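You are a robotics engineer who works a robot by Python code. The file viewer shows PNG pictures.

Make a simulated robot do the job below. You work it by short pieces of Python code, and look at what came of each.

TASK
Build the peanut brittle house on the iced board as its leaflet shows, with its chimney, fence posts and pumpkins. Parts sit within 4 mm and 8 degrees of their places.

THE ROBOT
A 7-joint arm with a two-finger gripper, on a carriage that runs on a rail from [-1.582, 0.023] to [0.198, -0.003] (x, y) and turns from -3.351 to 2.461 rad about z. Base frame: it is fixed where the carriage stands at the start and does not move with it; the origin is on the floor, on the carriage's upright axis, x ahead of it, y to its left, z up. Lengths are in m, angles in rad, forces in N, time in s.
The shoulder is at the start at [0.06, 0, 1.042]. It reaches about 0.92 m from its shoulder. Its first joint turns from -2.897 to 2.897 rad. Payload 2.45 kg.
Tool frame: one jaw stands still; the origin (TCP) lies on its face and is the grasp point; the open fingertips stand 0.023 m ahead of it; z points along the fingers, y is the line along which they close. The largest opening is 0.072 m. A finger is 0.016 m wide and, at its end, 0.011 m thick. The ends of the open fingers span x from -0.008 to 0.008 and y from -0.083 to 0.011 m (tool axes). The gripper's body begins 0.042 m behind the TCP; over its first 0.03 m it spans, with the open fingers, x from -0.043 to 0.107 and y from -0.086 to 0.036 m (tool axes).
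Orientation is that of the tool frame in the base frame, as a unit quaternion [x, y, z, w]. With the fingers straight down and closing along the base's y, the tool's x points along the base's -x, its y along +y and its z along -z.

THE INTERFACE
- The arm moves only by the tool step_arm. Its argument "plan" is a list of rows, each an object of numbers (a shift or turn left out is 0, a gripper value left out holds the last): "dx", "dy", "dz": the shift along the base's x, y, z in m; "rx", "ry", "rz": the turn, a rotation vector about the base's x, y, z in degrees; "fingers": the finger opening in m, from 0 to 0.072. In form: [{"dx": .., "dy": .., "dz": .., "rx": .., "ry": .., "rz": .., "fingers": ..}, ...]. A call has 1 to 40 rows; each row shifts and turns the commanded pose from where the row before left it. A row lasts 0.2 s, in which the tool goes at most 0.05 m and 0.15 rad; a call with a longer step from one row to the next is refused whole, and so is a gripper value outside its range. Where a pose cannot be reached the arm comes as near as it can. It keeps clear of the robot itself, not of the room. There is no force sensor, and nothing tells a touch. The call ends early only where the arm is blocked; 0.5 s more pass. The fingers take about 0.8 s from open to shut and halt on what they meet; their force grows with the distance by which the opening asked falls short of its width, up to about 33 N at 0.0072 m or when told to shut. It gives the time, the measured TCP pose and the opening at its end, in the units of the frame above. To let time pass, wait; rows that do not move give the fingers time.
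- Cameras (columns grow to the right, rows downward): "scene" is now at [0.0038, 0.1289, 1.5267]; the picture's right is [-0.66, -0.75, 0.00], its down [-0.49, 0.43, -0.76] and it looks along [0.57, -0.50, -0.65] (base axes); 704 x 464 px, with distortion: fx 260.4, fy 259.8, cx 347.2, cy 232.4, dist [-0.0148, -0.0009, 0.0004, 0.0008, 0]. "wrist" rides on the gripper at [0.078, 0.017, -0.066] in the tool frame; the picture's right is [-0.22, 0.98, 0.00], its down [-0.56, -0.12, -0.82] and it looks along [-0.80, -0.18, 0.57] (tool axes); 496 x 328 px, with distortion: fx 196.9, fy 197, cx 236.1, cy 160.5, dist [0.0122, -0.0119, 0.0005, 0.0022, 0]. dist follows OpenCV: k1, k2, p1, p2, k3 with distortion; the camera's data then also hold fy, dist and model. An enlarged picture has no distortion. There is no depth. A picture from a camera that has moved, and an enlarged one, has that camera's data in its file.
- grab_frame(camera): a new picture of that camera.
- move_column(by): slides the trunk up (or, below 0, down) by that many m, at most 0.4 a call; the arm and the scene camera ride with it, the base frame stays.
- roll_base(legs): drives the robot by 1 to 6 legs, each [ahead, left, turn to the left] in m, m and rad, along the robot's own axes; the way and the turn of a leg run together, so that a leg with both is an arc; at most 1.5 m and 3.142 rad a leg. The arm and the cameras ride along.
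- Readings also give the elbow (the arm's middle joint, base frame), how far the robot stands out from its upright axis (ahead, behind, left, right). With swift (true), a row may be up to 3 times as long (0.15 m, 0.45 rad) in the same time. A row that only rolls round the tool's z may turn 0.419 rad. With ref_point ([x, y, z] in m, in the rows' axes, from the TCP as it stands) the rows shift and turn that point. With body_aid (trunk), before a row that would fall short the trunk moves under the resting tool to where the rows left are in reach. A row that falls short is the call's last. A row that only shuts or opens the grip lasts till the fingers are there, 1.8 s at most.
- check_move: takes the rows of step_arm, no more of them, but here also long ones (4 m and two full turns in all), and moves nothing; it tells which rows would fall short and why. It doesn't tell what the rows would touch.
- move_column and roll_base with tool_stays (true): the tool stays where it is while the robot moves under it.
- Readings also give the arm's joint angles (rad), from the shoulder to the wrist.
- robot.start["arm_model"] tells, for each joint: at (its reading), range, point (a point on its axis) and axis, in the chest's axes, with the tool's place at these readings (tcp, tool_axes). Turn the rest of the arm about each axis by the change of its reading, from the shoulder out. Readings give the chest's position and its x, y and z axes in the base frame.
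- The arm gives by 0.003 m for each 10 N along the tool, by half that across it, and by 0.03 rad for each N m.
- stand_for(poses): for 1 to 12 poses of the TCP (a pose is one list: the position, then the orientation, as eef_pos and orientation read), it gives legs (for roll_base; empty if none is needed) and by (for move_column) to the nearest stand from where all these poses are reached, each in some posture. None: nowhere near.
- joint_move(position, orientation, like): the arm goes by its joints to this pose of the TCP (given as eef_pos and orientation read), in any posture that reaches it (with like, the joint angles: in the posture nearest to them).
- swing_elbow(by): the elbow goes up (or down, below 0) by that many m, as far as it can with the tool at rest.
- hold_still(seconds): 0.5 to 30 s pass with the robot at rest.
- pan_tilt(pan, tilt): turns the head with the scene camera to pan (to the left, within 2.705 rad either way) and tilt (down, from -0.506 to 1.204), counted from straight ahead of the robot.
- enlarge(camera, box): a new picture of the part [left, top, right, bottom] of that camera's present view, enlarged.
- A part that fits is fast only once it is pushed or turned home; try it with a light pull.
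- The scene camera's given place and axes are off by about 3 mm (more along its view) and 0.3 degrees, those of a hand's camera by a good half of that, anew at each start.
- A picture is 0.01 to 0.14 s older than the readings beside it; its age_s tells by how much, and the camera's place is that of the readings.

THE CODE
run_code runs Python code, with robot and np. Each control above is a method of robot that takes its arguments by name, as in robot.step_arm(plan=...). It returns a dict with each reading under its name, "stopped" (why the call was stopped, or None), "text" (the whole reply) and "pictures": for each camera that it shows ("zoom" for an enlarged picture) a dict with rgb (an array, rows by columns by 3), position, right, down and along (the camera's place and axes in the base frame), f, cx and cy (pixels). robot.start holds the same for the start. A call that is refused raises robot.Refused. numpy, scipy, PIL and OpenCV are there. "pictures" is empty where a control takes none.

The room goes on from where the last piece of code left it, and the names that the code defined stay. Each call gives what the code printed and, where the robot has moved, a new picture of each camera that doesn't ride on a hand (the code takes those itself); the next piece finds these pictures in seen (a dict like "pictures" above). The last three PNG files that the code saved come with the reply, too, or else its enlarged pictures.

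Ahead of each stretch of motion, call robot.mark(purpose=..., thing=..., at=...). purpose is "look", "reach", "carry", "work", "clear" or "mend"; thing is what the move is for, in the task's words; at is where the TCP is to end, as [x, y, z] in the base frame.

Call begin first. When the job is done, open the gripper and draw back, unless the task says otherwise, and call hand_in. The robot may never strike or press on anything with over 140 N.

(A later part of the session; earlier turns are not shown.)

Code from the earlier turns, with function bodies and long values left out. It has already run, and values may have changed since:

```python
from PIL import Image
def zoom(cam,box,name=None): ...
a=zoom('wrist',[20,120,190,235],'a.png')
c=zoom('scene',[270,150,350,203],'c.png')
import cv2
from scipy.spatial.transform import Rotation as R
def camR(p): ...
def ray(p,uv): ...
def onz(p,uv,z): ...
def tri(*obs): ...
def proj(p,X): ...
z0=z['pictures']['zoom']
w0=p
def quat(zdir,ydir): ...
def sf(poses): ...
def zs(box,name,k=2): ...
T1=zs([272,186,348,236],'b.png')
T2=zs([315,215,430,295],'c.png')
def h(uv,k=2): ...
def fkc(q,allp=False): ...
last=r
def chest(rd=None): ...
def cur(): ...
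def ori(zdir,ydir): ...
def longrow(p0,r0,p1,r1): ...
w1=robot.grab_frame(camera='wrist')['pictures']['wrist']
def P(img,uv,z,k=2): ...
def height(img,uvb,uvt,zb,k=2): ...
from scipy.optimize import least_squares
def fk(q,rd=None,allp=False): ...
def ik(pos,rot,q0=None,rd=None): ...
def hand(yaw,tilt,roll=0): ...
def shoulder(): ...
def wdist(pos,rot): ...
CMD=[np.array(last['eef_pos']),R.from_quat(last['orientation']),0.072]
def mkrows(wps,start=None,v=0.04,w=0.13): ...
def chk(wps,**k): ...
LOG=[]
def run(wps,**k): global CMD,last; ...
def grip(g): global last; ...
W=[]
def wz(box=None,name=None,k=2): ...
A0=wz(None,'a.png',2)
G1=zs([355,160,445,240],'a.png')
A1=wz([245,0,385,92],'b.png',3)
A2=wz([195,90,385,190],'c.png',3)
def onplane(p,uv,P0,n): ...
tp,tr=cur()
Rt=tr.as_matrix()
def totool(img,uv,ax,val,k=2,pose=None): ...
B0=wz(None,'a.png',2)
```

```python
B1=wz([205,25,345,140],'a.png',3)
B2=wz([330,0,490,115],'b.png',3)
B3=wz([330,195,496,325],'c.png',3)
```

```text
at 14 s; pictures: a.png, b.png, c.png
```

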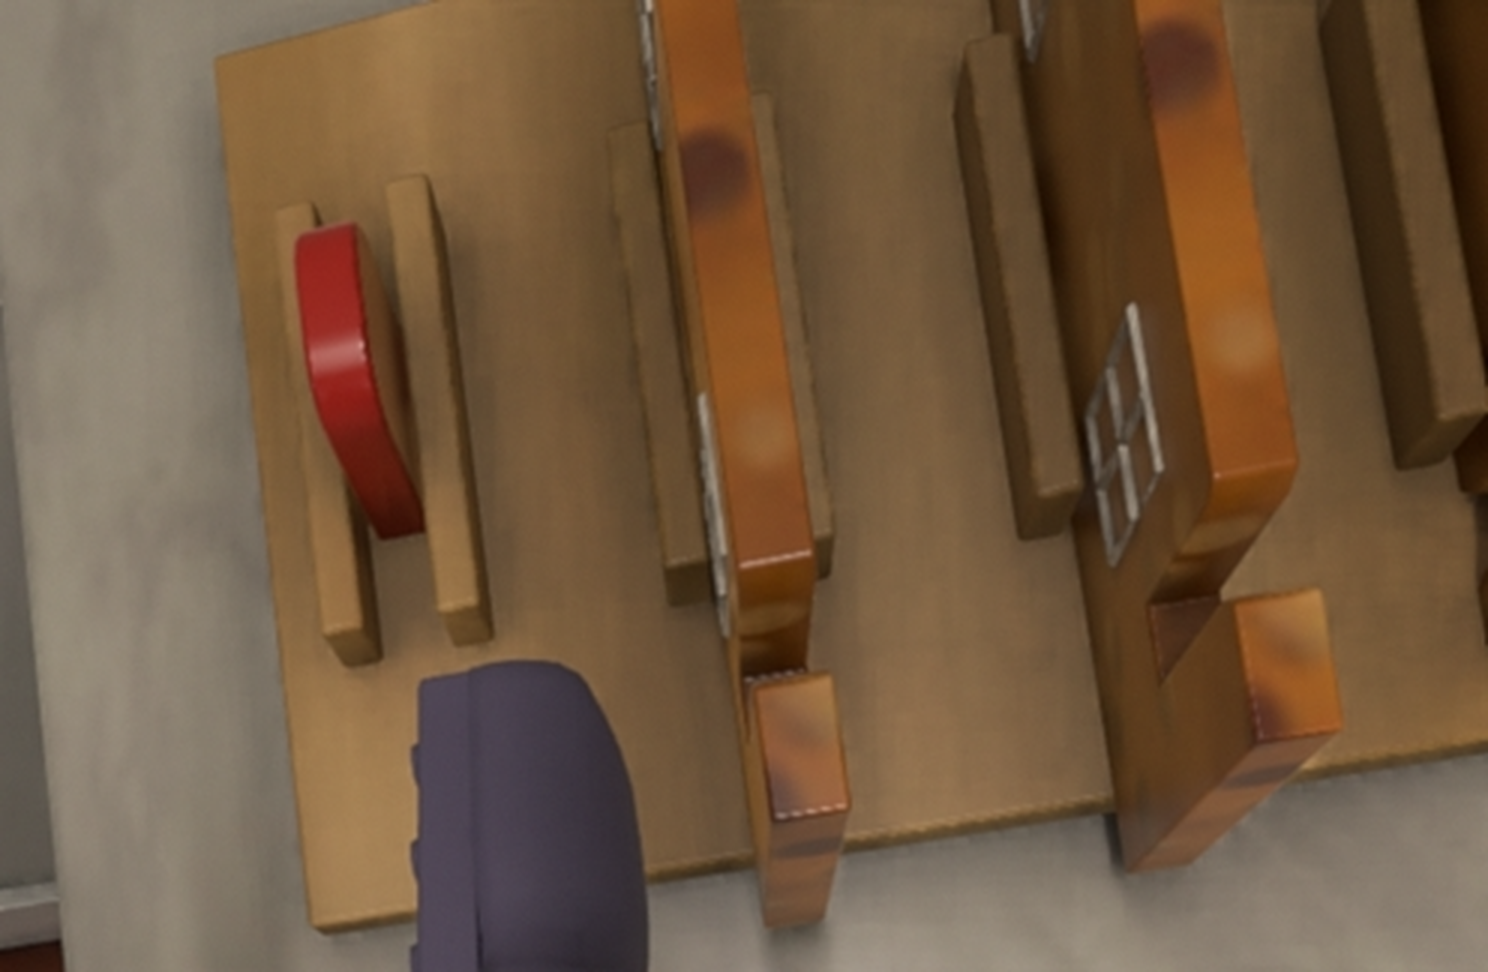

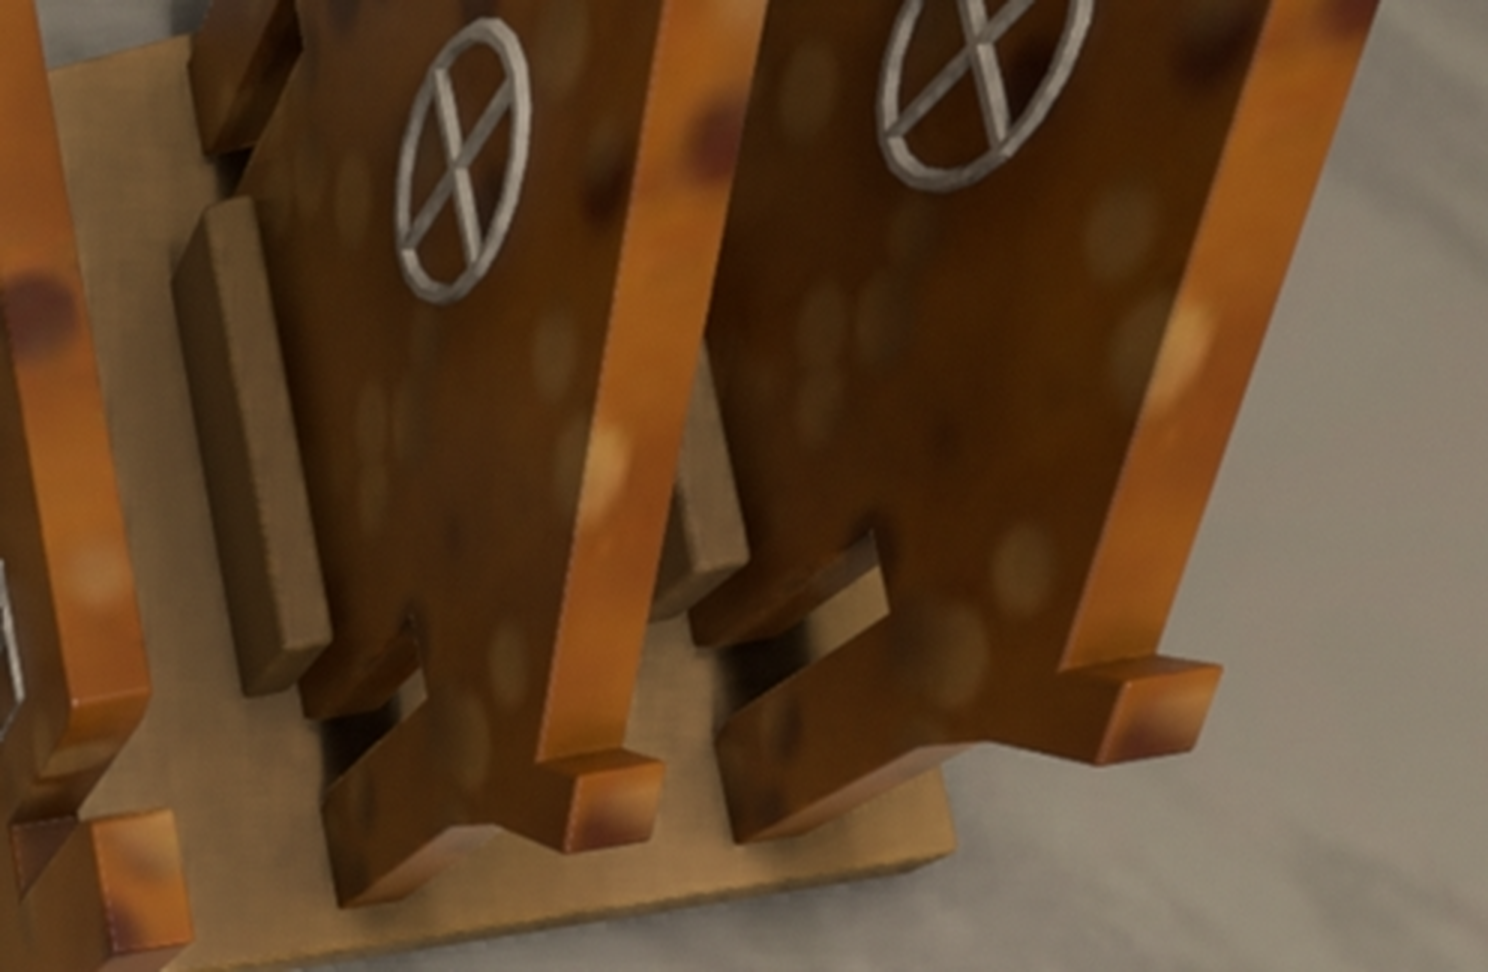

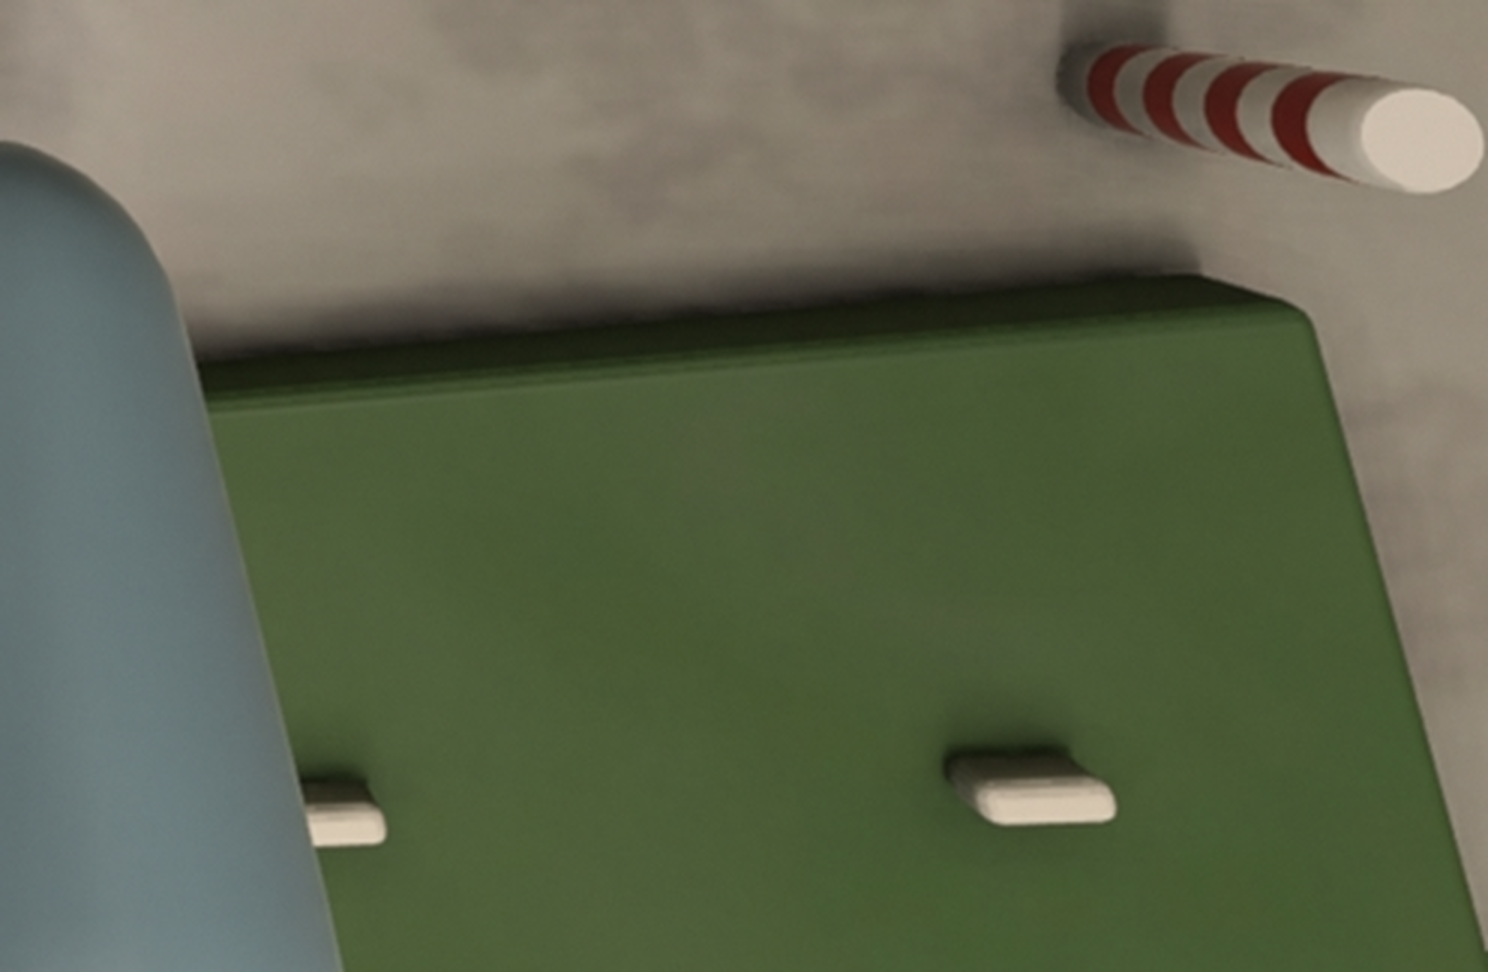

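```python
OBS=[]  # (point name, picture, uv, group)
def add(name,img,uv,k,grp): OBS.append((name,img,h(uv,k),grp))
for n,u1,im,u2 in [('r1a',(503,341),A1,(212,270)),('r1b',(706,452),A1,(317,912)),('r2a',(530,319),A1,(322,237)),('r2b',(733,428),A1,(420,887)),('r3a',(650,222),A1,(868,74)),('r3b',(850,322),A1,(938,762)),('r4a',(675,203),A1,(992,36)),('r4b',(874,301),A1,(1054,734)),('s3',(819,492),A2,(695,268)),('s4',(960,359),A2,(1154,170)),('pin',(1000,241),A2,(1096,412)),('f3',(567,606),A2,(200,221)),('f4',(720,697),A2,(261,500)),('c0',(860,888),A2,(228,797)),('c3',(1273,431),A2,(1435,610))]:
    add(n,T2,u1,2,'s2');add(n,im,u2,3,'wA')
for n,u1,im,u2 in [('k0',(484,888),B1,(312,926)),('k1',(132,652),B1,(216,59)),('k2',(1186,473),B2,(955,849)),('w1a',(702,585),B1,(776,815)),('w1b',(729,570),B1,(849,806)),('w1c',(722,776),B1,(766,926)),('w2a',(854,493),B1,(1256,739)),('w2b',(881,478),B1,(1340,729)),('w2c',(872,687),B1,(1128,872)),('q0',(415,794),B1,(347,667)),('q0t',(410,750),B1,(325,634)),('q1',(487,754),B1,(493,639)),('q1t',(482,709),B1,(478,604)),('q0f',(247,646),B1,(276,211)),('g1n',(970,577),B2,(342,909)),('g2n',(1104,499),B2,(738,843)),('g1l',(958,421),B2,(538,762)),('g2l',(1098,343),B2,(1059,669)),('g1t',(1012,415),B2,(651,840)),('g2t',(1151,341),B2,(1192,750))]:
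    add(n,T1,u1,2,'s2');add(n,im,u2,3,'wB')
add('c2',T2,(541,72),2,'s2');add('c2',B3,(1303,320),3,'wB');add('s2',T2,(576,166),2,'s2');add('s2',B3,(1048,805),3,'wB')
add('post2',G1,(169,634),2,'s2');add('post2',B3,(1422,140),3,'wB')
add('c1',T2,(81,408),2,'s2');add('s1',T2,(429,280),2,'s2')
# start views
add('k0',c,(153,357),1,'s0');add('k1',c,(40,270),1,'s0');add('k2',c,(469,238),1,'s0');add('c2',c,(605,305),1,'s0');add('post2',c,(573,257),1,'s0');add('pin',z0,(429,238),1,'s0');add('c0',z0,(378,361),1,'s0')
PLANES={'rail':['r1a','r1b','r2a','r2b','r3a','r3b','r4a','r4b','s1','s2','s3','s4'],'board':['c0','c1','c2','c3'],'rack':['k0','k1','k2','w1c','w2c','q0','q1','g1n','g2n'],'wt':['w1a','w1b','w2a','w2b'],'rr':['q0t','q1t','q0f'],'f':['f3','f4'],'gl':['g1l','g2l'],'gt':['g1t','g2t']}
TOOLOBS=[]  # (point in tool frame, picture, uv, group, pose)
CAL={'w':np.zeros(6),'s':np.zeros(6)}
def corr(p,d):
    Rc=camR(p).T;Rn=Rc@R.from_rotvec(d[3:]).as_matrix()
    q=dict(p);q['position']=np.array(p['position'])+Rc@d[:3];q['right'],q['down'],q['along']=Rn.T;return q
def bundle(verbose=True):
    names=sorted({o[0] for o in OBS});grps=sorted({o[3] for o in OBS}|{o[3] for o in TOOLOBS});ni={n:i for i,n in enumerate(names)};gi={g:i for i,g in enumerate(grps)}
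    X0=[]
    for n in names:
        ob=[(o[1],o[2]) for o in OBS if o[0]==n]
        X0.append(tri(*ob)[0] if len(ob)>1 else onz(*ob[0],0.876))
    pre=[]
    for n,im,uv,g in OBS:
        o,d=ray(im,uv);Rc=camR(im);dc=Rc@d;pre.append((ni[n],gi[g],g[0]=='w',o,Rc,dc[:2]/dc[2],im['f']))
    pret=[]
    for X,im,uv,g in TOOLOBS:
        o,d=ray(im,uv);Rc=camR(im);dc=Rc@d;pret.append((X,gi[g],g[0]=='w',o,Rc,dc[:2]/dc[2],im['f']))
    def res(x,full=False):
        dw,ds=x[:6],x[6:12];dg=x[12:12+6*len(grps)].reshape(-1,6);X=x[12+6*len(grps):].reshape(-1,3)
        D=[(dw if g[0]=='w' else ds)+dg[i] for i,g in enumerate(grps)];Rm=[R.from_rotvec(d[3:]).as_matrix() for d in D]
        out=[]
        for i,g,isw,o,Rc,xy,f in pre:
            c_=Rm[g].T@(Rc@(X[i]-o)-D[g][:3]);out.append((c_[:2]/c_[2]-xy)*min(f,1500)/0.8)
        if full: return np.array(out)
        for Xw,g,isw,o,Rc,xy,f in pret:
            d=dw if isw else D[g];Rr=R.from_rotvec(d[3:]).as_matrix()
            c_=Rr.T@(Rc@(Xw-o)-d[:3]);out.append((c_[:2]/c_[2]-xy)*c_[2]/0.0005)
        out.append(dw/np.array([.0012,.0012,.002,.002,.002,.002]));out.append(ds/np.array([.002,.002,.004,.004,.004,.004]))
        for i,g in enumerate(grps): out.append(dg[i]/(np.array([.002]*3+[.003]*3) if g in('s0','w0') else np.array([.0004]*3+[.001]*3)))
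        for pl in PLANES.values():
            zz=X[[ni[n] for n in pl if n in ni],2];out.append((zz-zz.mean())/0.0002)
        return np.concatenate(out)
    s=least_squares(res,np.r_[np.zeros(12+6*len(grps)),np.ravel(X0)],loss='soft_l1',x_scale=0.001)
    x=s.x;CAL['w']=x[:6];CAL['s']=x[6:12]
    for i,g in enumerate(grps): CAL[g]=x[12+6*i:18+6*i]
    X=x[12+6*len(grps):].reshape(-1,3);cov=np.linalg.inv(s.jac.T@s.jac);sd=np.sqrt(np.diag(cov))
    print('wrist',x[:3]*1000,np.degrees(x[3:6]),'sd',sd[:3]*1000);print('scene',x[6:9]*1000,np.degrees(x[9:12]))
    rr=res(x,True);print('rms',np.sqrt((rr**2).mean()),'worst',[(OBS[i][0],OBS[i][3],round(float(np.abs(rr[i]).max()),1)) for i in np.argsort(-np.abs(rr).max(1))[:5]])
    if verbose:
        for g in grps: print(g,CAL[g][:3]*1000,np.degrees(CAL[g][3:]))
    return {n:X[i] for n,i in ni.items()}
PT=bundle()
for n,v in PT.items(): print(n,v)
print('finger tip corner',totool(B1,(419,683),0,0.008,3),totool(A2,(331,942),0,0.008,3,pose=A2['tcp']))
print('corrected',totool(corr(B1,CAL['w']),(419,683),0,0.008,3),totool(corr(A2,CAL['w']),(331,942),0,0.008,3,pose=A2['tcp']))
```

```text
wrist [ 0.0671 -0.083   0.7411] [ 0.0203 -0.0172 -0.0561] sd [1.1538 1.1092 1.7888]
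scene [-1.0876 -0.3462  3.2237] [ 0.2089 -0.0008 -0.218 ]
rms 0.516327268420034 worst [('k1', 's2', 2.1), ('w2b', 's2', 2.0), ('k0', 's2', 2.0), ('w1a', 's2', 1.4), ('s3', 's2', 1.3)]
s0 [-0.6876  0.9064 -0.7098] [ 0.0632 -0.0033 -0.0197]
s2 [-0.0122 -0.047   0.0523] [ 0.0031  0.0003 -0.0078]
wA [0.0268 0.0918 0.1915] [-0.0141 -0.0016 -0.0101]
wB [-0.0193 -0.1018 -0.1555] [ 0.0197 -0.0027 -0.0027]
c0 [ 0.5757 -0.3506  0.8803]
c1 [ 0.8702 -0.3411  0.8803]
c2 [ 0.8781 -0.5779  0.8802]
c3 [ 0.5826 -0.5866  0.8803]
f3 [ 0.6942 -0.3702  0.8909]
f4 [ 0.6396 -0.3718  0.8909]
g1l [ 1.0128 -0.5101  0.9163]
g1n [ 1.0131 -0.5106  0.8709]
g1t [ 1.0022 -0.517   0.9185]
g2l [ 1.0123 -0.5548  0.9163]
g2n [ 1.0126 -0.5555  0.8709]
g2t [ 1.0016 -0.5615  0.9185]
k0 [ 1.0098 -0.3601  0.8708]
k1 [ 1.1382 -0.3617  0.8708]
k2 [ 1.0071 -0.5777  0.8708]
pin [ 0.6433 -0.5011  0.9767]
post2 [ 0.9039 -0.5761  0.9008]
q0 [ 1.0451 -0.3696  0.8709]
q0f [ 1.1038 -0.3704  0.8838]
q0t [ 1.0448 -0.3697  0.8838]
q1 [ 1.0449 -0.3901  0.8709]
q1t [ 1.0446 -0.3901  0.8838]
r1a [ 0.7865 -0.4498  0.8869]
r1b [ 0.7065 -0.4524  0.8869]
r2a [ 0.787  -0.4639  0.8869]
r2b [ 0.707  -0.4664  0.8869]
r3a [ 0.7889 -0.5298  0.8869]
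r3b [ 0.7091 -0.5324  0.8869]
r4a [ 0.7894 -0.5439  0.8869]
r4b [ 0.7096 -0.5464  0.8869]
s1 [ 0.8246 -0.4565  0.8869]
s2 [ 0.8272 -0.5365  0.8869]
s3 [ 0.669  -0.4607  0.887 ]
s4 [ 0.6714 -0.5407  0.8869]
w1a [ 0.9999 -0.4206  0.9242]
w1b [ 0.9995 -0.4277  0.9242]
w1c [ 0.9996 -0.4203  0.8709]
w2a [ 0.9992 -0.4652  0.9243]
w2b [ 0.9987 -0.4725  0.9243]
w2c [ 0.9989 -0.4652  0.8709]
finger tip corner [0.008  0.0025 0.0206] [ 0.008   0.0011 -0.0343]
corrected [0.008  0.0025 0.0204] [ 0.008   0.0011 -0.0341]
at 14 s; pictures: none, as the robot has not moved
```

```python
F1=wz([120,100,290,225],'a.png',3)
Image.fromarray(a['rgb']).resize((1488,972),Image.LANCZOS).save('b.png')
F2=wz([145,98,265,150],'c.png',3)
```

```text
at 14 s; pictures: a.png, b.png, c.png
```

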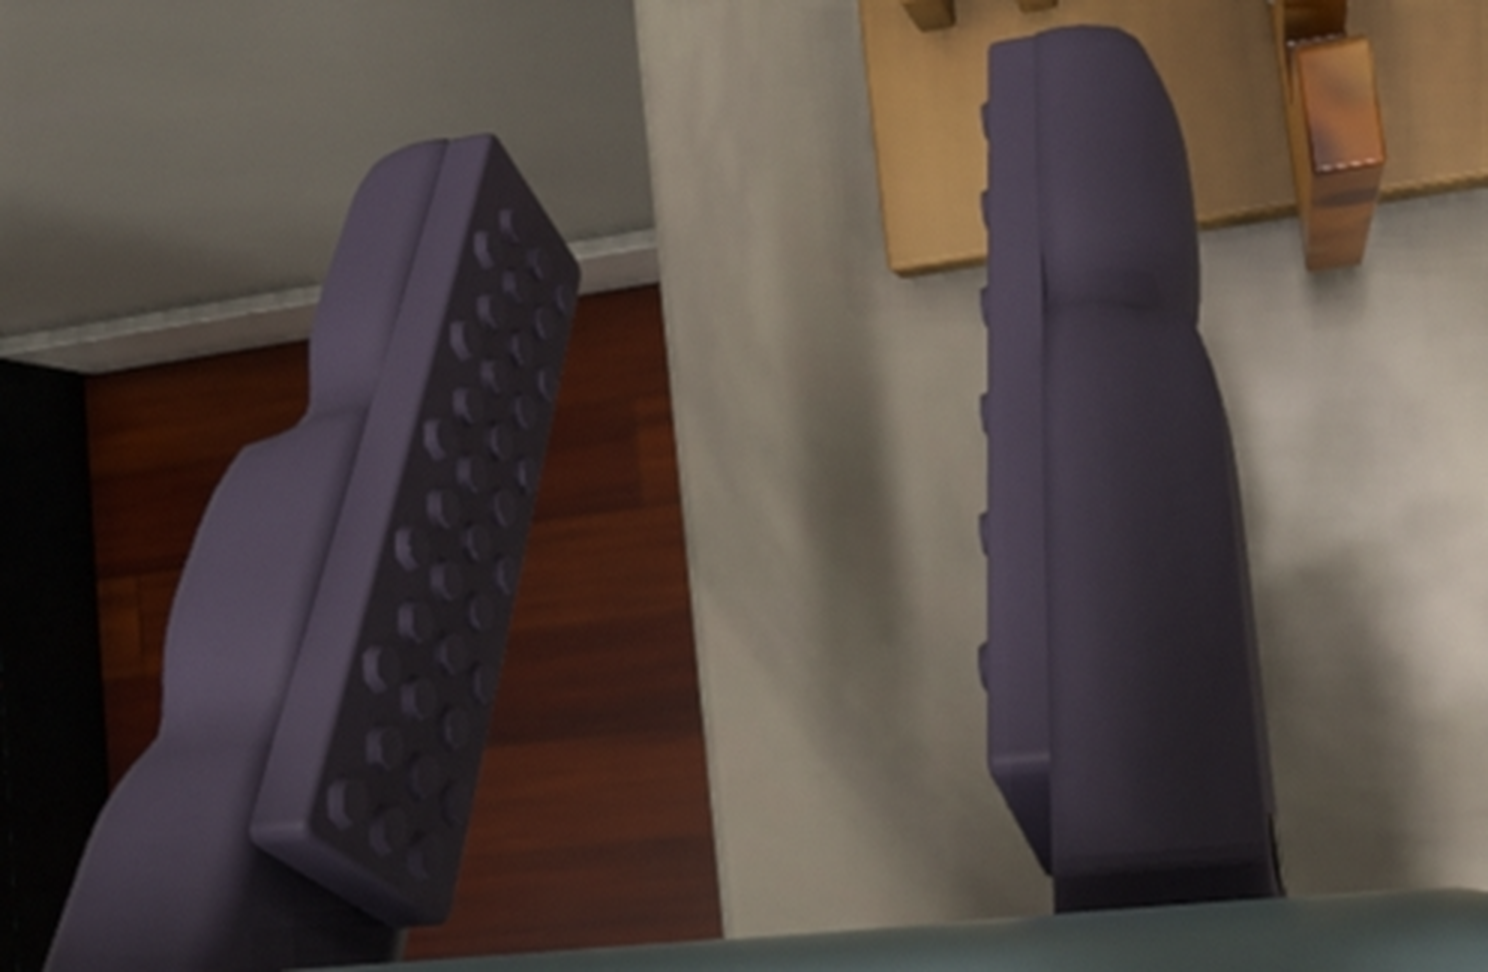

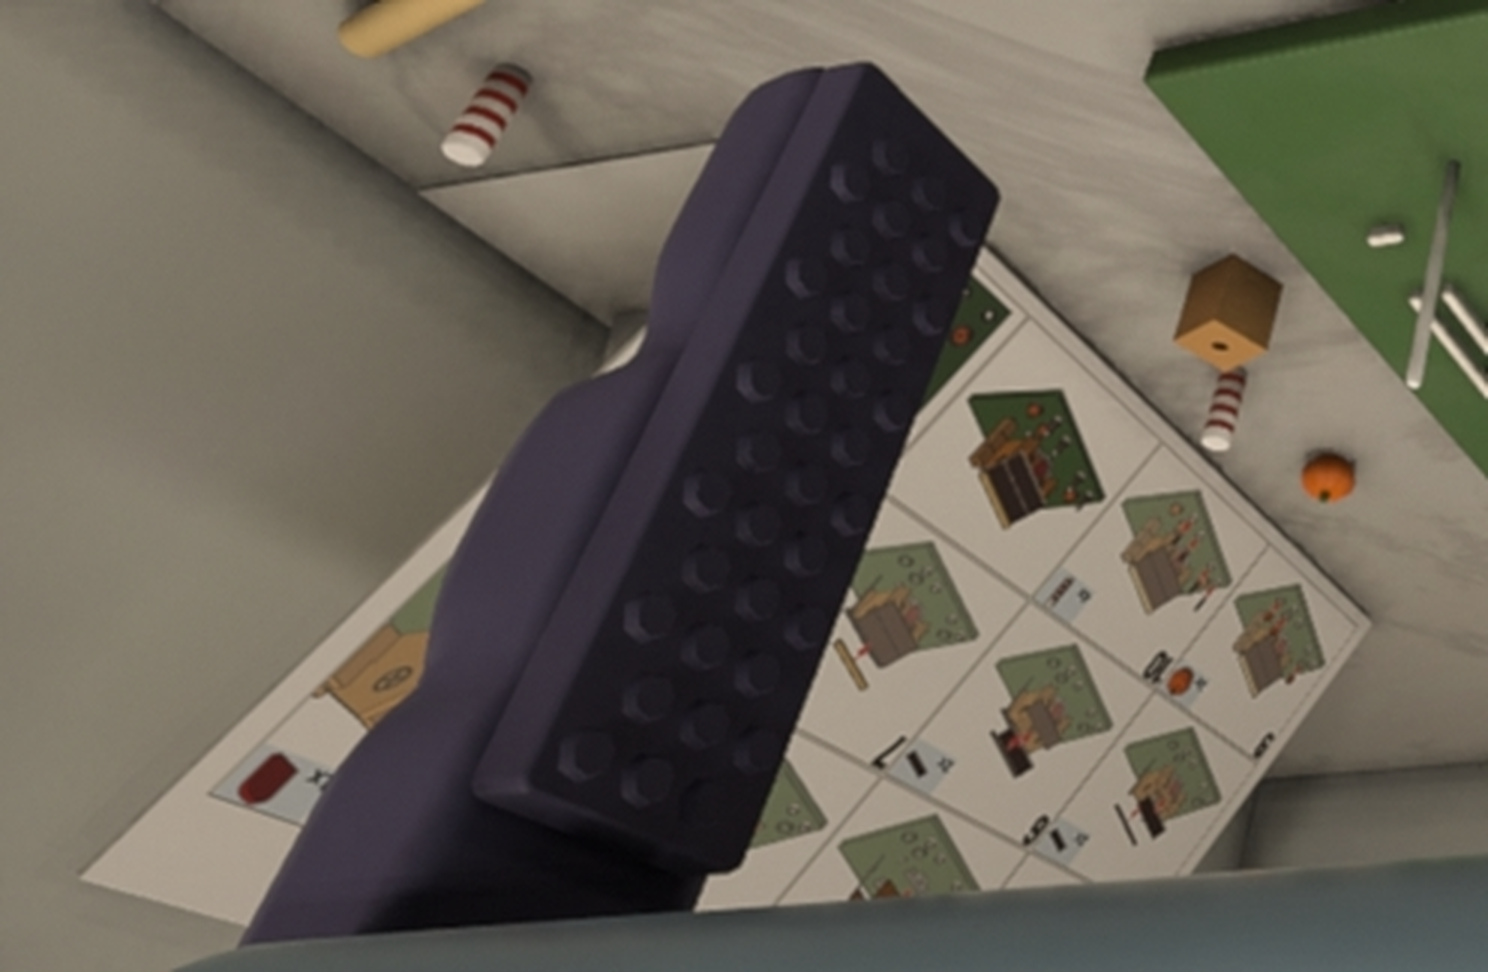

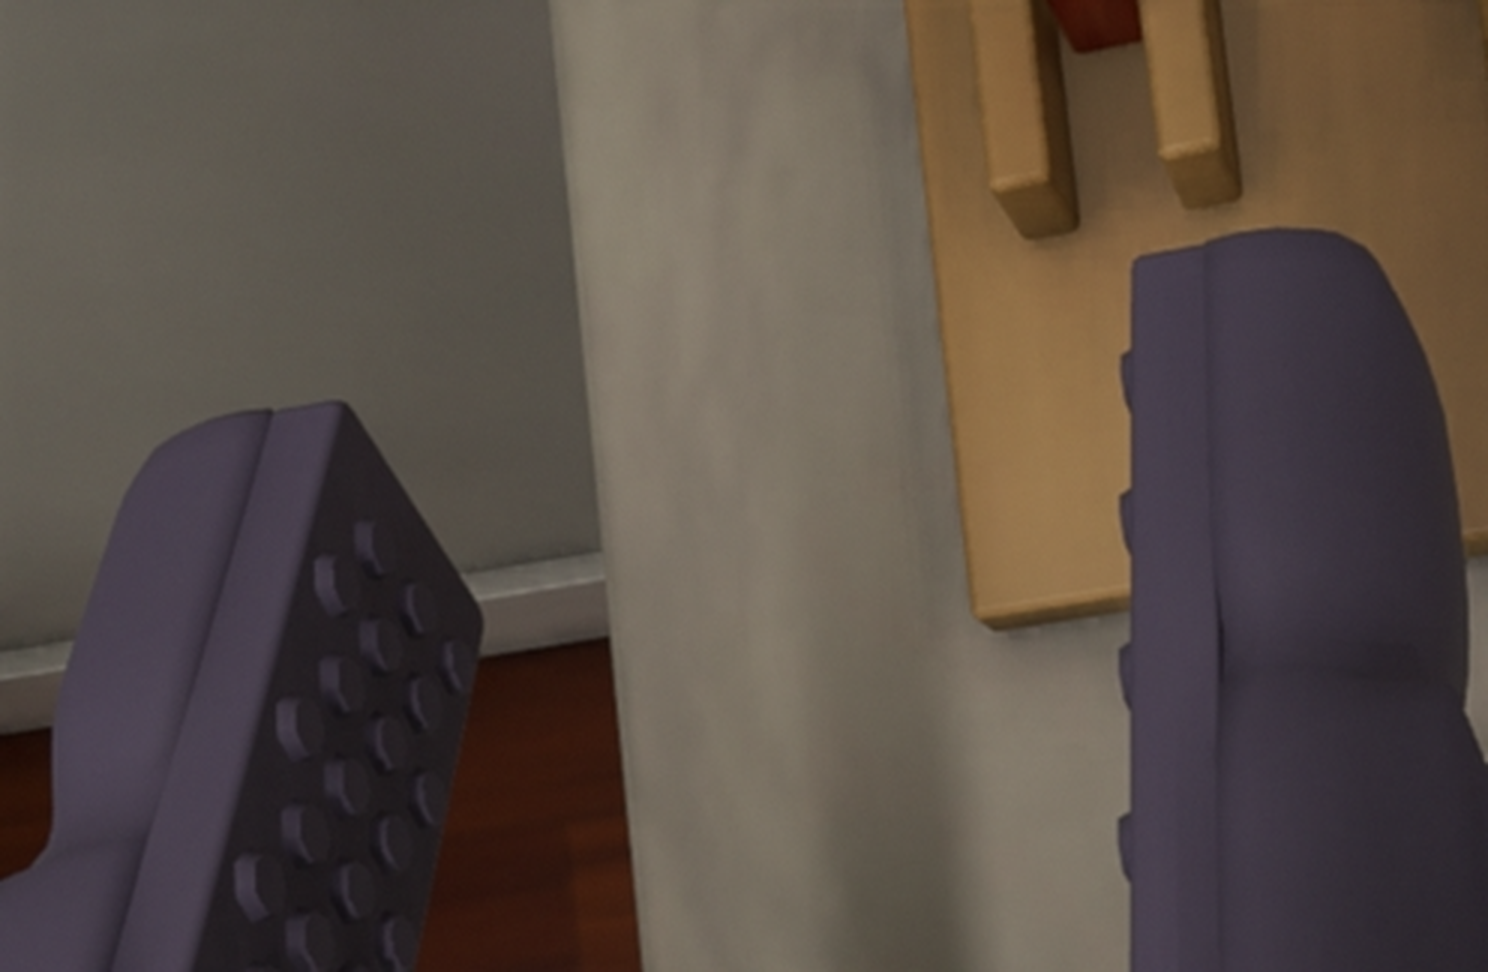

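```python
ms=[]
for im in (A1,B1):
    tp,tr=im['tcp'];ms.append((tr.inv().apply(np.array(im['position'])-tp),tr.inv().as_matrix()@camR(im).T))
ms.append((R.from_quat([0,1,0,0.001]).inv().apply(np.array(w0['position'])-np.array([0.3169,-0.2771,1.2056])),R.from_quat([0,1,0,0.001]).inv().as_matrix()@camR(w0).T))
for m in ms: print(m[0],R.from_matrix(m[1]).as_rotvec(degrees=True))
MP=np.mean([m[0] for m in ms],0);MR=R.from_matrix([m[1] for m in ms]).mean().as_matrix()
def nxy(im,uv,k):
    u,v=h(uv,k);return np.array([(u-im['cx'])/im['f'],(v-im['cy'])/im['f']])
FO=[(F1,0.0357,'m',1,1,(491,133)),(F1,0.0357,'m',-1,1,(582,268)),(F1,0.0357,'m',1,0,(306,833)),(F1,0.0357,'m',-1,0,(446,922)),(F1,0,'f',1,1,(989,43)),(F1,0,'f',1,0,(990,768)),(a,0.0718,'m',1,1,(873,61)),(a,0.0718,'m',-1,1,(1002,194)),(a,0.0718,'m',1,0,(523,792)),(a,0.0718,'m',-1,0,(740,872))]
def fres(x,prior=True):
    d=x[:6];hw,zt,zb,e,e2=x[6:];out=[]
    for im,g,j,sx,t,uv in FO:
        ee=e if t else e2
        X=np.array([sx*hw,ee if j=='f' else -g-ee,zt if t else zb])
        c_=R.from_rotvec(d[3:]).as_matrix().T@(MR.T@(X-MP)-d[:3]);out.append((c_[:2]/c_[2]-nxy(im,uv,3))*im['f']/0.7)
    out.append(d/np.array([.0012,.0012,.002,.002,.002,.002]));out.append([(zt-0.0228)/0.0005,(e-e2)/0.0003])
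    return np.concatenate(out)
s=least_squares(fres,np.r_[np.zeros(6),0.008,0.023,-0.034,0,0],x_scale=0.001)
print(s.x[:3]*1000,np.degrees(s.x[3:6]),s.x[6:]*1000,np.round(s.fun,1));print('tool-frame shift',MR@s.x[:3]*1000)
print(np.sqrt(np.diag(np.linalg.inv(s.jac.T@s.jac)))*1000)
FCAL=s.x.copy()
```

```text
[ 0.0783  0.0164 -0.0667] [-39.0757 -48.8087  93.5379]
[ 0.0773  0.0179 -0.0652] [-39.2236 -48.8775  93.7463]
[ 0.0771  0.0149 -0.0675] [-38.9331 -48.7061  93.7276]
[ 0.3267 -1.618   1.8118] [ 0.0474 -0.0037  0.0971] [  7.6296  22.5049 -32.352    1.1399   1.1829] [ 0.8 -0.1 -0.6  0.3 -0.4 -0.   0.1  1.1 -0.3  0.1  0.2  0.2 -0.9 -0.1  0.3 -0.7  1.1 -1.6 -0.5  0.9  0.3 -1.3  0.9  0.4 -0.   0.8 -0.6 -0.1]
tool-frame shift [-0.6144  0.1967  2.3645]
[0.1607 0.4421 0.5054 1.6809 1.6815 1.1226 0.0673 0.4706 0.5093 0.1199 0.106 ]
at 14 s; pictures: none, as the robot has not moved
```

```python
for im in (A0,A1,A2,B0,B1,F1):
    tp,tr=im['cmd'];print(tr.inv().apply(np.array(im['position'])-tp),R.from_matrix(tr.inv().as_matrix()@camR(im).T).as_rotvec(degrees=True),im['position'])
tp,tr=np.array([0.258,-0.4193,1.2049]),R.from_quat([0.339,0.941,0,0])
print('w1',tr.inv().apply(np.array(w1['position'])-tp),R.from_matrix(tr.inv().as_matrix()@camR(w1).T).as_rotvec(degrees=True))
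for rd in LOG:
    P_,Rr=fk(np.array(rd['joint angles']),rd);print(P_,rd['eef_pos'],rd['chest position'],rd['orientation'])
print(repr(A1['position']),repr(A1['along']), A1['position'].tolist())
```

```text
[ 0.0795  0.0162 -0.0663] [-39.2964 -49.0305  93.5764] [ 0.6744 -0.4365  1.1925]
[ 0.0795  0.0162 -0.0663] [-39.2964 -49.0305  93.5764] [ 0.6744 -0.4365  1.1925]
[ 0.0795  0.0162 -0.0663] [-39.2964 -49.0305  93.5764] [ 0.6744 -0.4365  1.1925]
[ 0.0783  0.0163 -0.0665] [-39.4183 -49.0975  93.7418] [ 0.9563 -0.411   1.091 ]
[ 0.0783  0.0163 -0.0665] [-39.4183 -49.0975  93.7418] [ 0.9563 -0.411   1.091 ]
[ 0.0783  0.0163 -0.0665] [-39.4183 -49.0975  93.7418] [ 0.9563 -0.411   1.091 ]
w1 [ 0.076   0.017  -0.0671] [-39.0169 -48.8041  93.7186]
[ 0.6612 -0.4195  1.0921] [0.6607, -0.4198, 1.0906] [0.193, -0.0025, 1.0426] [0.934, -0.009, 0.356, 0.003]
[ 0.9737 -0.3937  0.9919] [0.974, -0.3933, 0.9914] [0.1928, -0.0024, 1.0426] [0.867, -0.008, 0.498, 0.004]
array([ 0.6744, -0.4365,  1.1925]) array([-0.2123,  0.1827, -0.9599]) [0.6744, -0.4365, 1.1925]
at 14 s; pictures: none, as the robot has not moved
```

```python
az,tl=np.radians([12.63,55.0])
_r=np.array([-np.sin(az),np.cos(az),0]);_a=np.array([-np.sin(tl)*np.cos(az),-np.sin(tl)*np.sin(az),np.cos(tl)])
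MR=np.c_[_r,np.cross(_a,_r),_a];MP=np.array([0.0778,0.0173,-0.0662])
s=least_squares(fres,np.r_[np.zeros(6),0.008,0.023,-0.034,0,0],x_scale=0.001);FCAL=s.x.copy()
print(s.x[:3]*1000,np.degrees(s.x[3:6]),s.x[6:]*1000,np.round(s.fun,1))
WPRIOR=(FCAL[:6].copy(),np.array([.0003,.0005,.0005,.0017,.0017,.0012]))
def toolpose(im):
    U,_,Vt=np.linalg.svd(camR(im).T@MR.T);Rt=U@Vt
    return np.array(im['position'])-Rt@MP,R.from_matrix(Rt)
def cur(): return toolpose(robot.grab_frame(camera='wrist')['pictures']['wrist'])
for im in W: im['tcp']=toolpose(im)
import inspect
def bundle(verbose=True):
    names=sorted({o[0] for o in OBS});grps=sorted({o[3] for o in OBS});ni={n:i for i,n in enumerate(names)};gi={g:i for i,g in enumerate(grps)}
    X0=[]
    for n in names:
        ob=[(o[1],o[2]) for o in OBS if o[0]==n]
        X0.append(tri(*ob)[0] if len(ob)>1 else onz(*ob[0],0.88))
    I=np.array([ni[o[0]] for o in OBS]);G=np.array([gi[o[3]] for o in OBS]);O=[];RC=[];XY=[];Fs=[]
    for n,im,uv,g in OBS:
        o,d=ray(im,uv);Rc=camR(im);dc=Rc@d;O.append(o);RC.append(Rc);XY.append(dc[:2]/dc[2]);Fs.append(min(im['f'],1500))
    O,RC,XY,Fs=map(np.array,(O,RC,XY,Fs));isw=np.array([g[0]=='w' for g in grps])
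    SG=np.array([[.002]*3+[.003]*3 if g in('s0','w0') else [.0003]*3+[.0007]*3 for g in grps])
    def res(x,full=False):
        dw,ds=x[:6],x[6:12];dg=x[12:12+6*len(grps)].reshape(-1,6);X=x[12+6*len(grps):].reshape(-1,3)
        D=np.where(isw[:,None],dw,ds)+dg;Rm=R.from_rotvec(D[:,3:]).as_matrix()
        c_=np.einsum('nji,nj->ni',Rm[G],np.einsum('nij,nj->ni',RC,X[I]-O)-D[G,:3]);e=(c_[:,:2]/c_[:,2:]-XY)*Fs[:,None]/0.8
        if full: return e
        out=[e.ravel(),(dw-WPRIOR[0])/WPRIOR[1],ds/np.array([.002,.002,.004,.004,.004,.004]),(dg/SG).ravel()]
        for pl in PLANES.values():
            zz=X[[ni[n] for n in pl if n in ni],2];out.append((zz-zz.mean())/0.0002)
        return np.concatenate(out)
    s=least_squares(res,np.r_[np.zeros(12+6*len(grps)),np.ravel(X0)],loss='soft_l1',x_scale=0.001)
    x=s.x;CAL['w']=x[:6];CAL['s']=x[6:12]
    for i,g in enumerate(grps): CAL[g]=x[12+6*i:18+6*i]
    X=x[12+6*len(grps):].reshape(-1,3)
    print('wrist',x[:3]*1000,np.degrees(x[3:6]));print('scene',x[6:9]*1000,np.degrees(x[9:12]))
    rr=res(x,True);print('rms',np.sqrt((rr**2).mean()),'worst',[(OBS[i][0],OBS[i][3],round(float(np.abs(rr[i]).max()),1)) for i in np.argsort(-np.abs(rr).max(1))[:5]])
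    if verbose:
        for g in grps: print(g,CAL[g][:3]*1000,np.degrees(CAL[g][3:]))
    return {n:X[i] for n,i in ni.items()}
PT=bundle()
for n,v in PT.items(): print(n,v,end='; ')
def C(im): return corr(im,CAL['w'] if im['rgb'].shape[1]<600 else CAL['s'])
print()
print('scene check of fingertips',totool(C(G1),(237,793),1,-0.078,pose=A1['tcp']),totool(C(G1),(270,839),1,-0.078,pose=A1['tcp']))
for im in (A1,B1): print(im['tcp'][0]-im['cmd'][0],(im['tcp'][1]*im['cmd'][1].inv()).as_rotvec(degrees=True))
```

```text
[-0.4603 -1.1786  2.1147] [ 0.0334 -0.0073  0.07  ] [  7.6212  22.5566 -32.2828   1.1369   1.18  ] [ 0.8 -0.1 -0.6  0.3 -0.4 -0.   0.1  1.  -0.3 -0.1  0.2  0.1 -0.9  0.1  0.3 -0.6  1.2 -1.6 -0.5  0.9 -0.4 -1.   1.1  0.3 -0.1  0.6 -0.5 -0.1]
wrist [-0.4469 -1.1654  2.1474] [ 0.0424 -0.0281  0.0233]
scene [-2.075  -0.2072  3.4308] [ 0.1643 -0.0079 -0.1689]
rms 0.5221438561339596 worst [('k1', 's2', 2.1), ('w2b', 's2', 2.0), ('k0', 's2', 1.9), ('w1a', 's2', 1.4), ('k2', 's0', 1.3)]
s0 [-0.7155  0.984  -0.7315] [ 0.0647 -0.0041 -0.0156]
s2 [-0.0173 -0.0246  0.0303] [ 0.0008 -0.     -0.0033]
wA [-0.0201  0.0612  0.0937] [-0.0079 -0.0033 -0.0104]
wB [ 0.0337 -0.0561 -0.0804] [ 0.0096 -0.0001 -0.003 ]
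c0 [ 0.5767 -0.3499  0.8787]; c1 [ 0.8715 -0.3405  0.8787]; c2 [ 0.879  -0.5774  0.8787]; c3 [ 0.5834 -0.5859  0.8787]; f3 [ 0.6952 -0.3696  0.8893]; f4 [ 0.6406 -0.3712  0.8893]; g1l [ 1.0139 -0.5096  0.9148]; g1n [ 1.0142 -0.5102  0.8694]; g1t [ 1.0034 -0.5165  0.917 ]; g2l [ 1.0133 -0.5544  0.9148]; g2n [ 1.0137 -0.5551  0.8694]; g2t [ 1.0027 -0.5611  0.917 ]; k0 [ 1.0112 -0.3595  0.8693]; k1 [ 1.1396 -0.3613  0.8693]; k2 [ 1.0081 -0.5772  0.8693]; pin [ 0.6441 -0.5005  0.9752]; post2 [ 0.9048 -0.5756  0.8993]; q0 [ 1.0465 -0.3691  0.8694]; q0f [ 1.1052 -0.3699  0.8823]; q0t [ 1.0461 -0.3692  0.8823]; q1 [ 1.0462 -0.3896  0.8694]; q1t [ 1.0459 -0.3896  0.8823]; r1a [ 0.7876 -0.4494  0.8853]; r1b [ 0.7075 -0.4519  0.8853]; r2a [ 0.788  -0.4635  0.8853]; r2b [ 0.7079 -0.4659  0.8853]; r3a [ 0.7898 -0.5294  0.8853]; r3b [ 0.71   -0.532   0.8853]; r4a [ 0.7903 -0.5436  0.8853]; r4b [ 0.7104 -0.546   0.8853]; s1 [ 0.8257 -0.456   0.8853]; s2 [ 0.8281 -0.5359  0.8853]; s3 [ 0.6699 -0.4601  0.8853]; s4 [ 0.6722 -0.5402  0.8853]; w1a [ 1.0012 -0.4201  0.9228]; w1b [ 1.0008 -0.4271  0.9228]; w1c [ 1.0009 -0.4198  0.8694]; w2a [ 1.0003 -0.4647  0.9228]; w2b [ 0.9998 -0.472   0.9228]; w2c [ 1.0001 -0.4647  0.8694]; 
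scene check of fingertips [ 0.0069 -0.078   0.0265] [-0.0069 -0.078   0.0255]
[0.0006 0.001  0.0013] [0.0178 0.2951 0.0891]
[-0.0007  0.0011  0.0004] [ 0.0673  0.4046 -0.0785]
at 14 s; pictures: none, as the robot has not moved
```

```python
def sync():
    p,r=cur();CMD[0]=p;CMD[1]=r
def tipto(tip,rot,d=0.023): return np.array(tip)-rot.as_matrix()[:,2]*d
ZT=0.8635;ZB=0.8787;ZR=0.8693
rg=hand(-4.8,31);pg=tipto((1.058,-0.392,0.8786),rg)
print(pg,wdist(pg,rg))
sync()
pre=pg-rg.as_matrix()[:,2]*0.028+np.array([0,0,0.004])
chk([(pre,rg),(pg,rg)])
run([(pre,rg,None,0.03)])
C0=wz([150,30,350,162],'a.png',3)
for n,uv in []: pass
def draw(img,segs,name,k=3,col=(0,255,255)):
    im=np.array(Image.fromarray(img['rgb']).resize((int(img['rgb'].shape[1]*k),int(img['rgb'].shape[0]*k)),Image.LANCZOS));ci=C(img)
    for sg in segs:
        uv=(proj(ci,sg)+0.5)*k-0.5
        if len(uv)==1: cv2.drawMarker(im,tuple(int(round(v)) for v in uv[0]),col,cv2.MARKER_CROSS,12,1)
        else: cv2.polylines(im,[np.round(uv*16).astype(np.int32)],False,col,1,cv2.LINE_AA,4)
    Image.fromarray(im).save(name)
draw(C0,[[PT[n]] for n in ('q0','q0t','q1','q1t','q0f','k0','k1','w1a','w1b','w1c')],'a.png')
```

```text
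[ 1.0384 -0.3904  0.8904] 0.7292698383378777
4 rows; max wrist dist 0.7293 every row is in reach
t 15.4 pos [ 1.0178 -0.389   0.9108] err mm [ 3.4 -0.7  1.9] rot err deg [-0.16 -0.1   0.07] gap 0.0357 q [-0.246, 1.299, -0.147, 0.742, 1.312, 0.487, 1.506] elbow [0.5987, -0.2188, 1.1135] chest z 1.0427
at 15 s; pictures: scene, a.png
```

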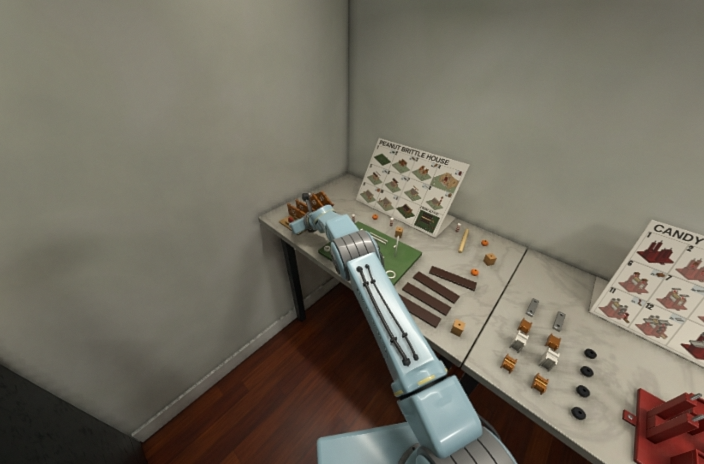

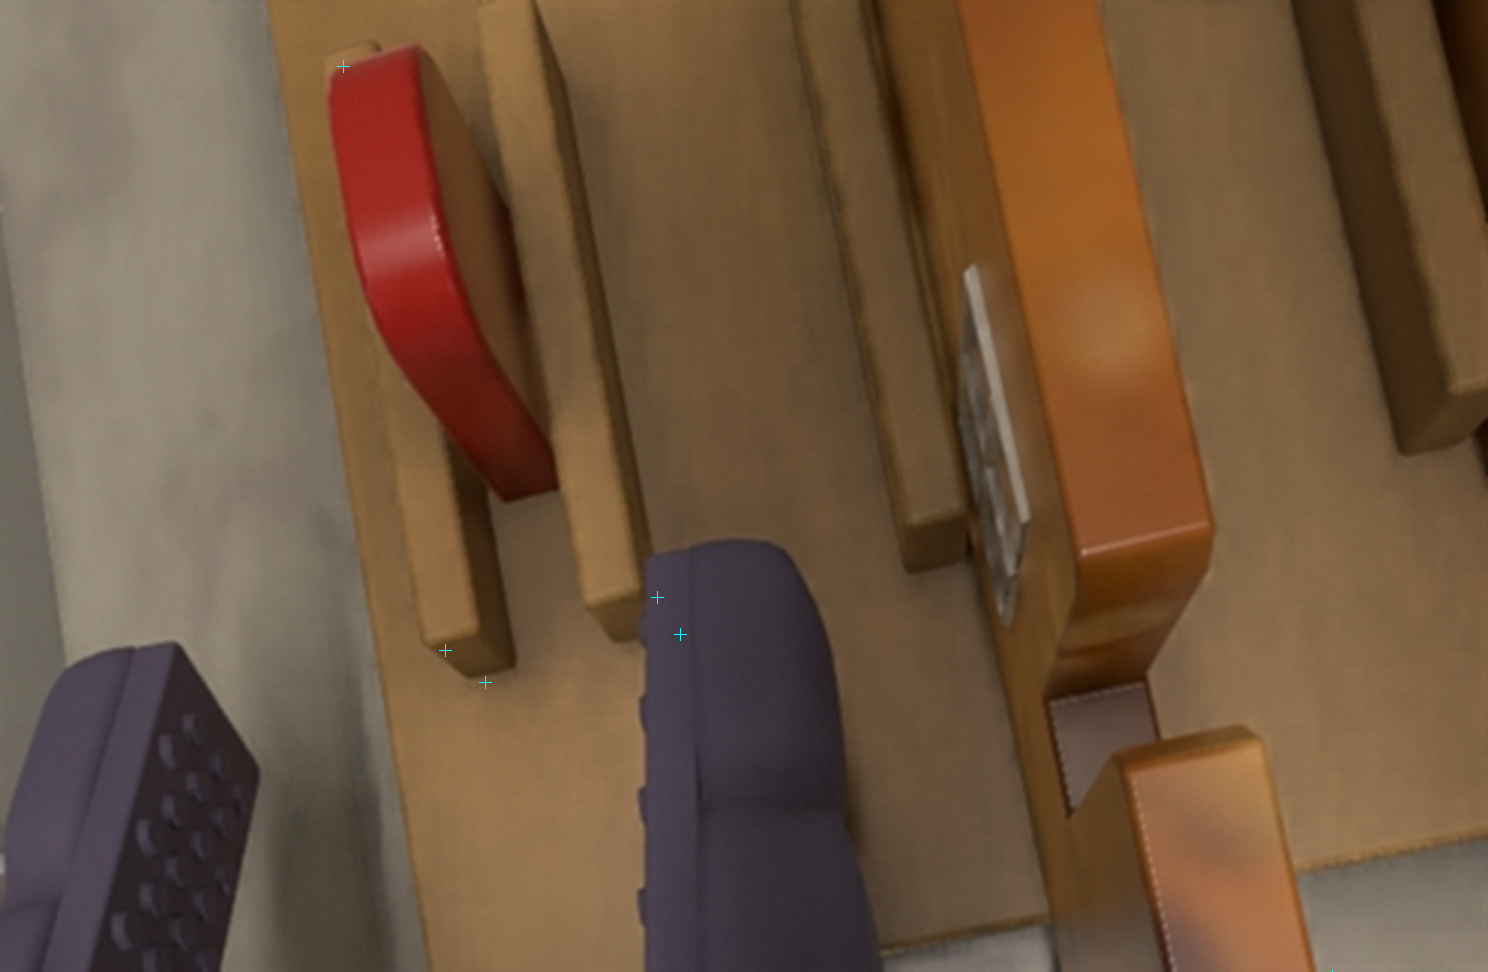

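```python
print('eef',last['eef_pos'],last['orientation'],'fk',fk(np.array(last['joint angles']))[0],'cam',cur()[0],'cmd',CMD[0])
for rd,im in zip(LOG,(A1,B1,C0)):
    P_,Rr=fk(np.array(rd['joint angles']),rd)
    print('eef-cam',(np.array(rd['eef_pos'])-im['tcp'][0])*1000,'fk-cam',(P_-im['tcp'][0])*1000,'rot eef-cam',(R.from_quat(rd['orientation'])*im['tcp'][1].inv()).as_rotvec(degrees=True),'rot fk-cam',(R.from_matrix(Rr)*im['tcp'][1].inv()).as_rotvec(degrees=True))
def pnp(obs,sp=0.0015,sr=0.003):
    """obs: (picture,uv,k,X). returns world shift and turn of the tool against the given pose"""
    tp,tr=obs[0][0]['tcp']
    def f(x):
        out=[];Rd=R.from_rotvec(x[3:])
        for im,uv,k,X in obs:
            Xl=Rd.inv().apply(np.array(X)-tp-x[:3])+tp
            ci=C(im);dist=np.linalg.norm(Xl-ci['position'])
            out.append((proj(ci,Xl)[0]-h(uv,k))/im['f']*dist/0.0003)
        out+= [x[:3]/sp,x[3:]/sr];return np.concatenate(out)
    s=least_squares(f,np.zeros(6),x_scale=0.001)
    print('pnp shift mm',np.round(s.x[:3]*1000,1),'turn',np.round(np.degrees(s.x[3:]),2),'res',np.round(s.fun[:-6],1))
    return tp+s.x[:3],R.from_rotvec(s.x[3:])*tr
C1=wz([215,150,415,282],'b.png',3)
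pp=pnp([(C0,(467,679),3,PT['q0']),(C0,(422,644),3,PT['q0t']),(C0,(326,59),3,PT['q0f']),(C0,(640,594),3,PT['q1t'])]);print(pp[0])
```

```text
eef [1.0183, -0.3884, 0.91] [0.87, -0.034, 0.492, 0.02] fk [ 1.0174 -0.3898  0.9114] cam [ 1.0178 -0.389   0.9108] cmd [ 1.0144 -0.3883  0.9089]
eef-cam [ 0.0649 -0.8439 -0.7204] fk-cam [ 0.5291 -0.5101  0.7481] rot eef-cam [ 0.0328 -0.0248 -0.1757] rot fk-cam [-0.0629 -0.1462 -0.0489]
eef-cam [-0.3434  0.6314  0.9866] fk-cam [-0.6063  0.2649  1.4603] rot eef-cam [-0.0036 -0.1508  0.0552] rot fk-cam [ 0.0825 -0.0151 -0.07  ]
eef-cam [ 0.4809  0.6107 -0.8051] fk-cam [-0.4633 -0.8136  0.6329] rot eef-cam [0.0828 0.1257 0.2059] rot fk-cam [-0.0777 -0.031  -0.0192]
pnp shift mm [-0.4 -1.5 -1.1] turn [-0.02 -0.02  0.07] res [-0.  -0.3  1.3  0.6 -0.5  0.1 -0.4 -0.3]
[ 1.0174 -0.3905  0.9097]
at 15 s; pictures: b.png
```

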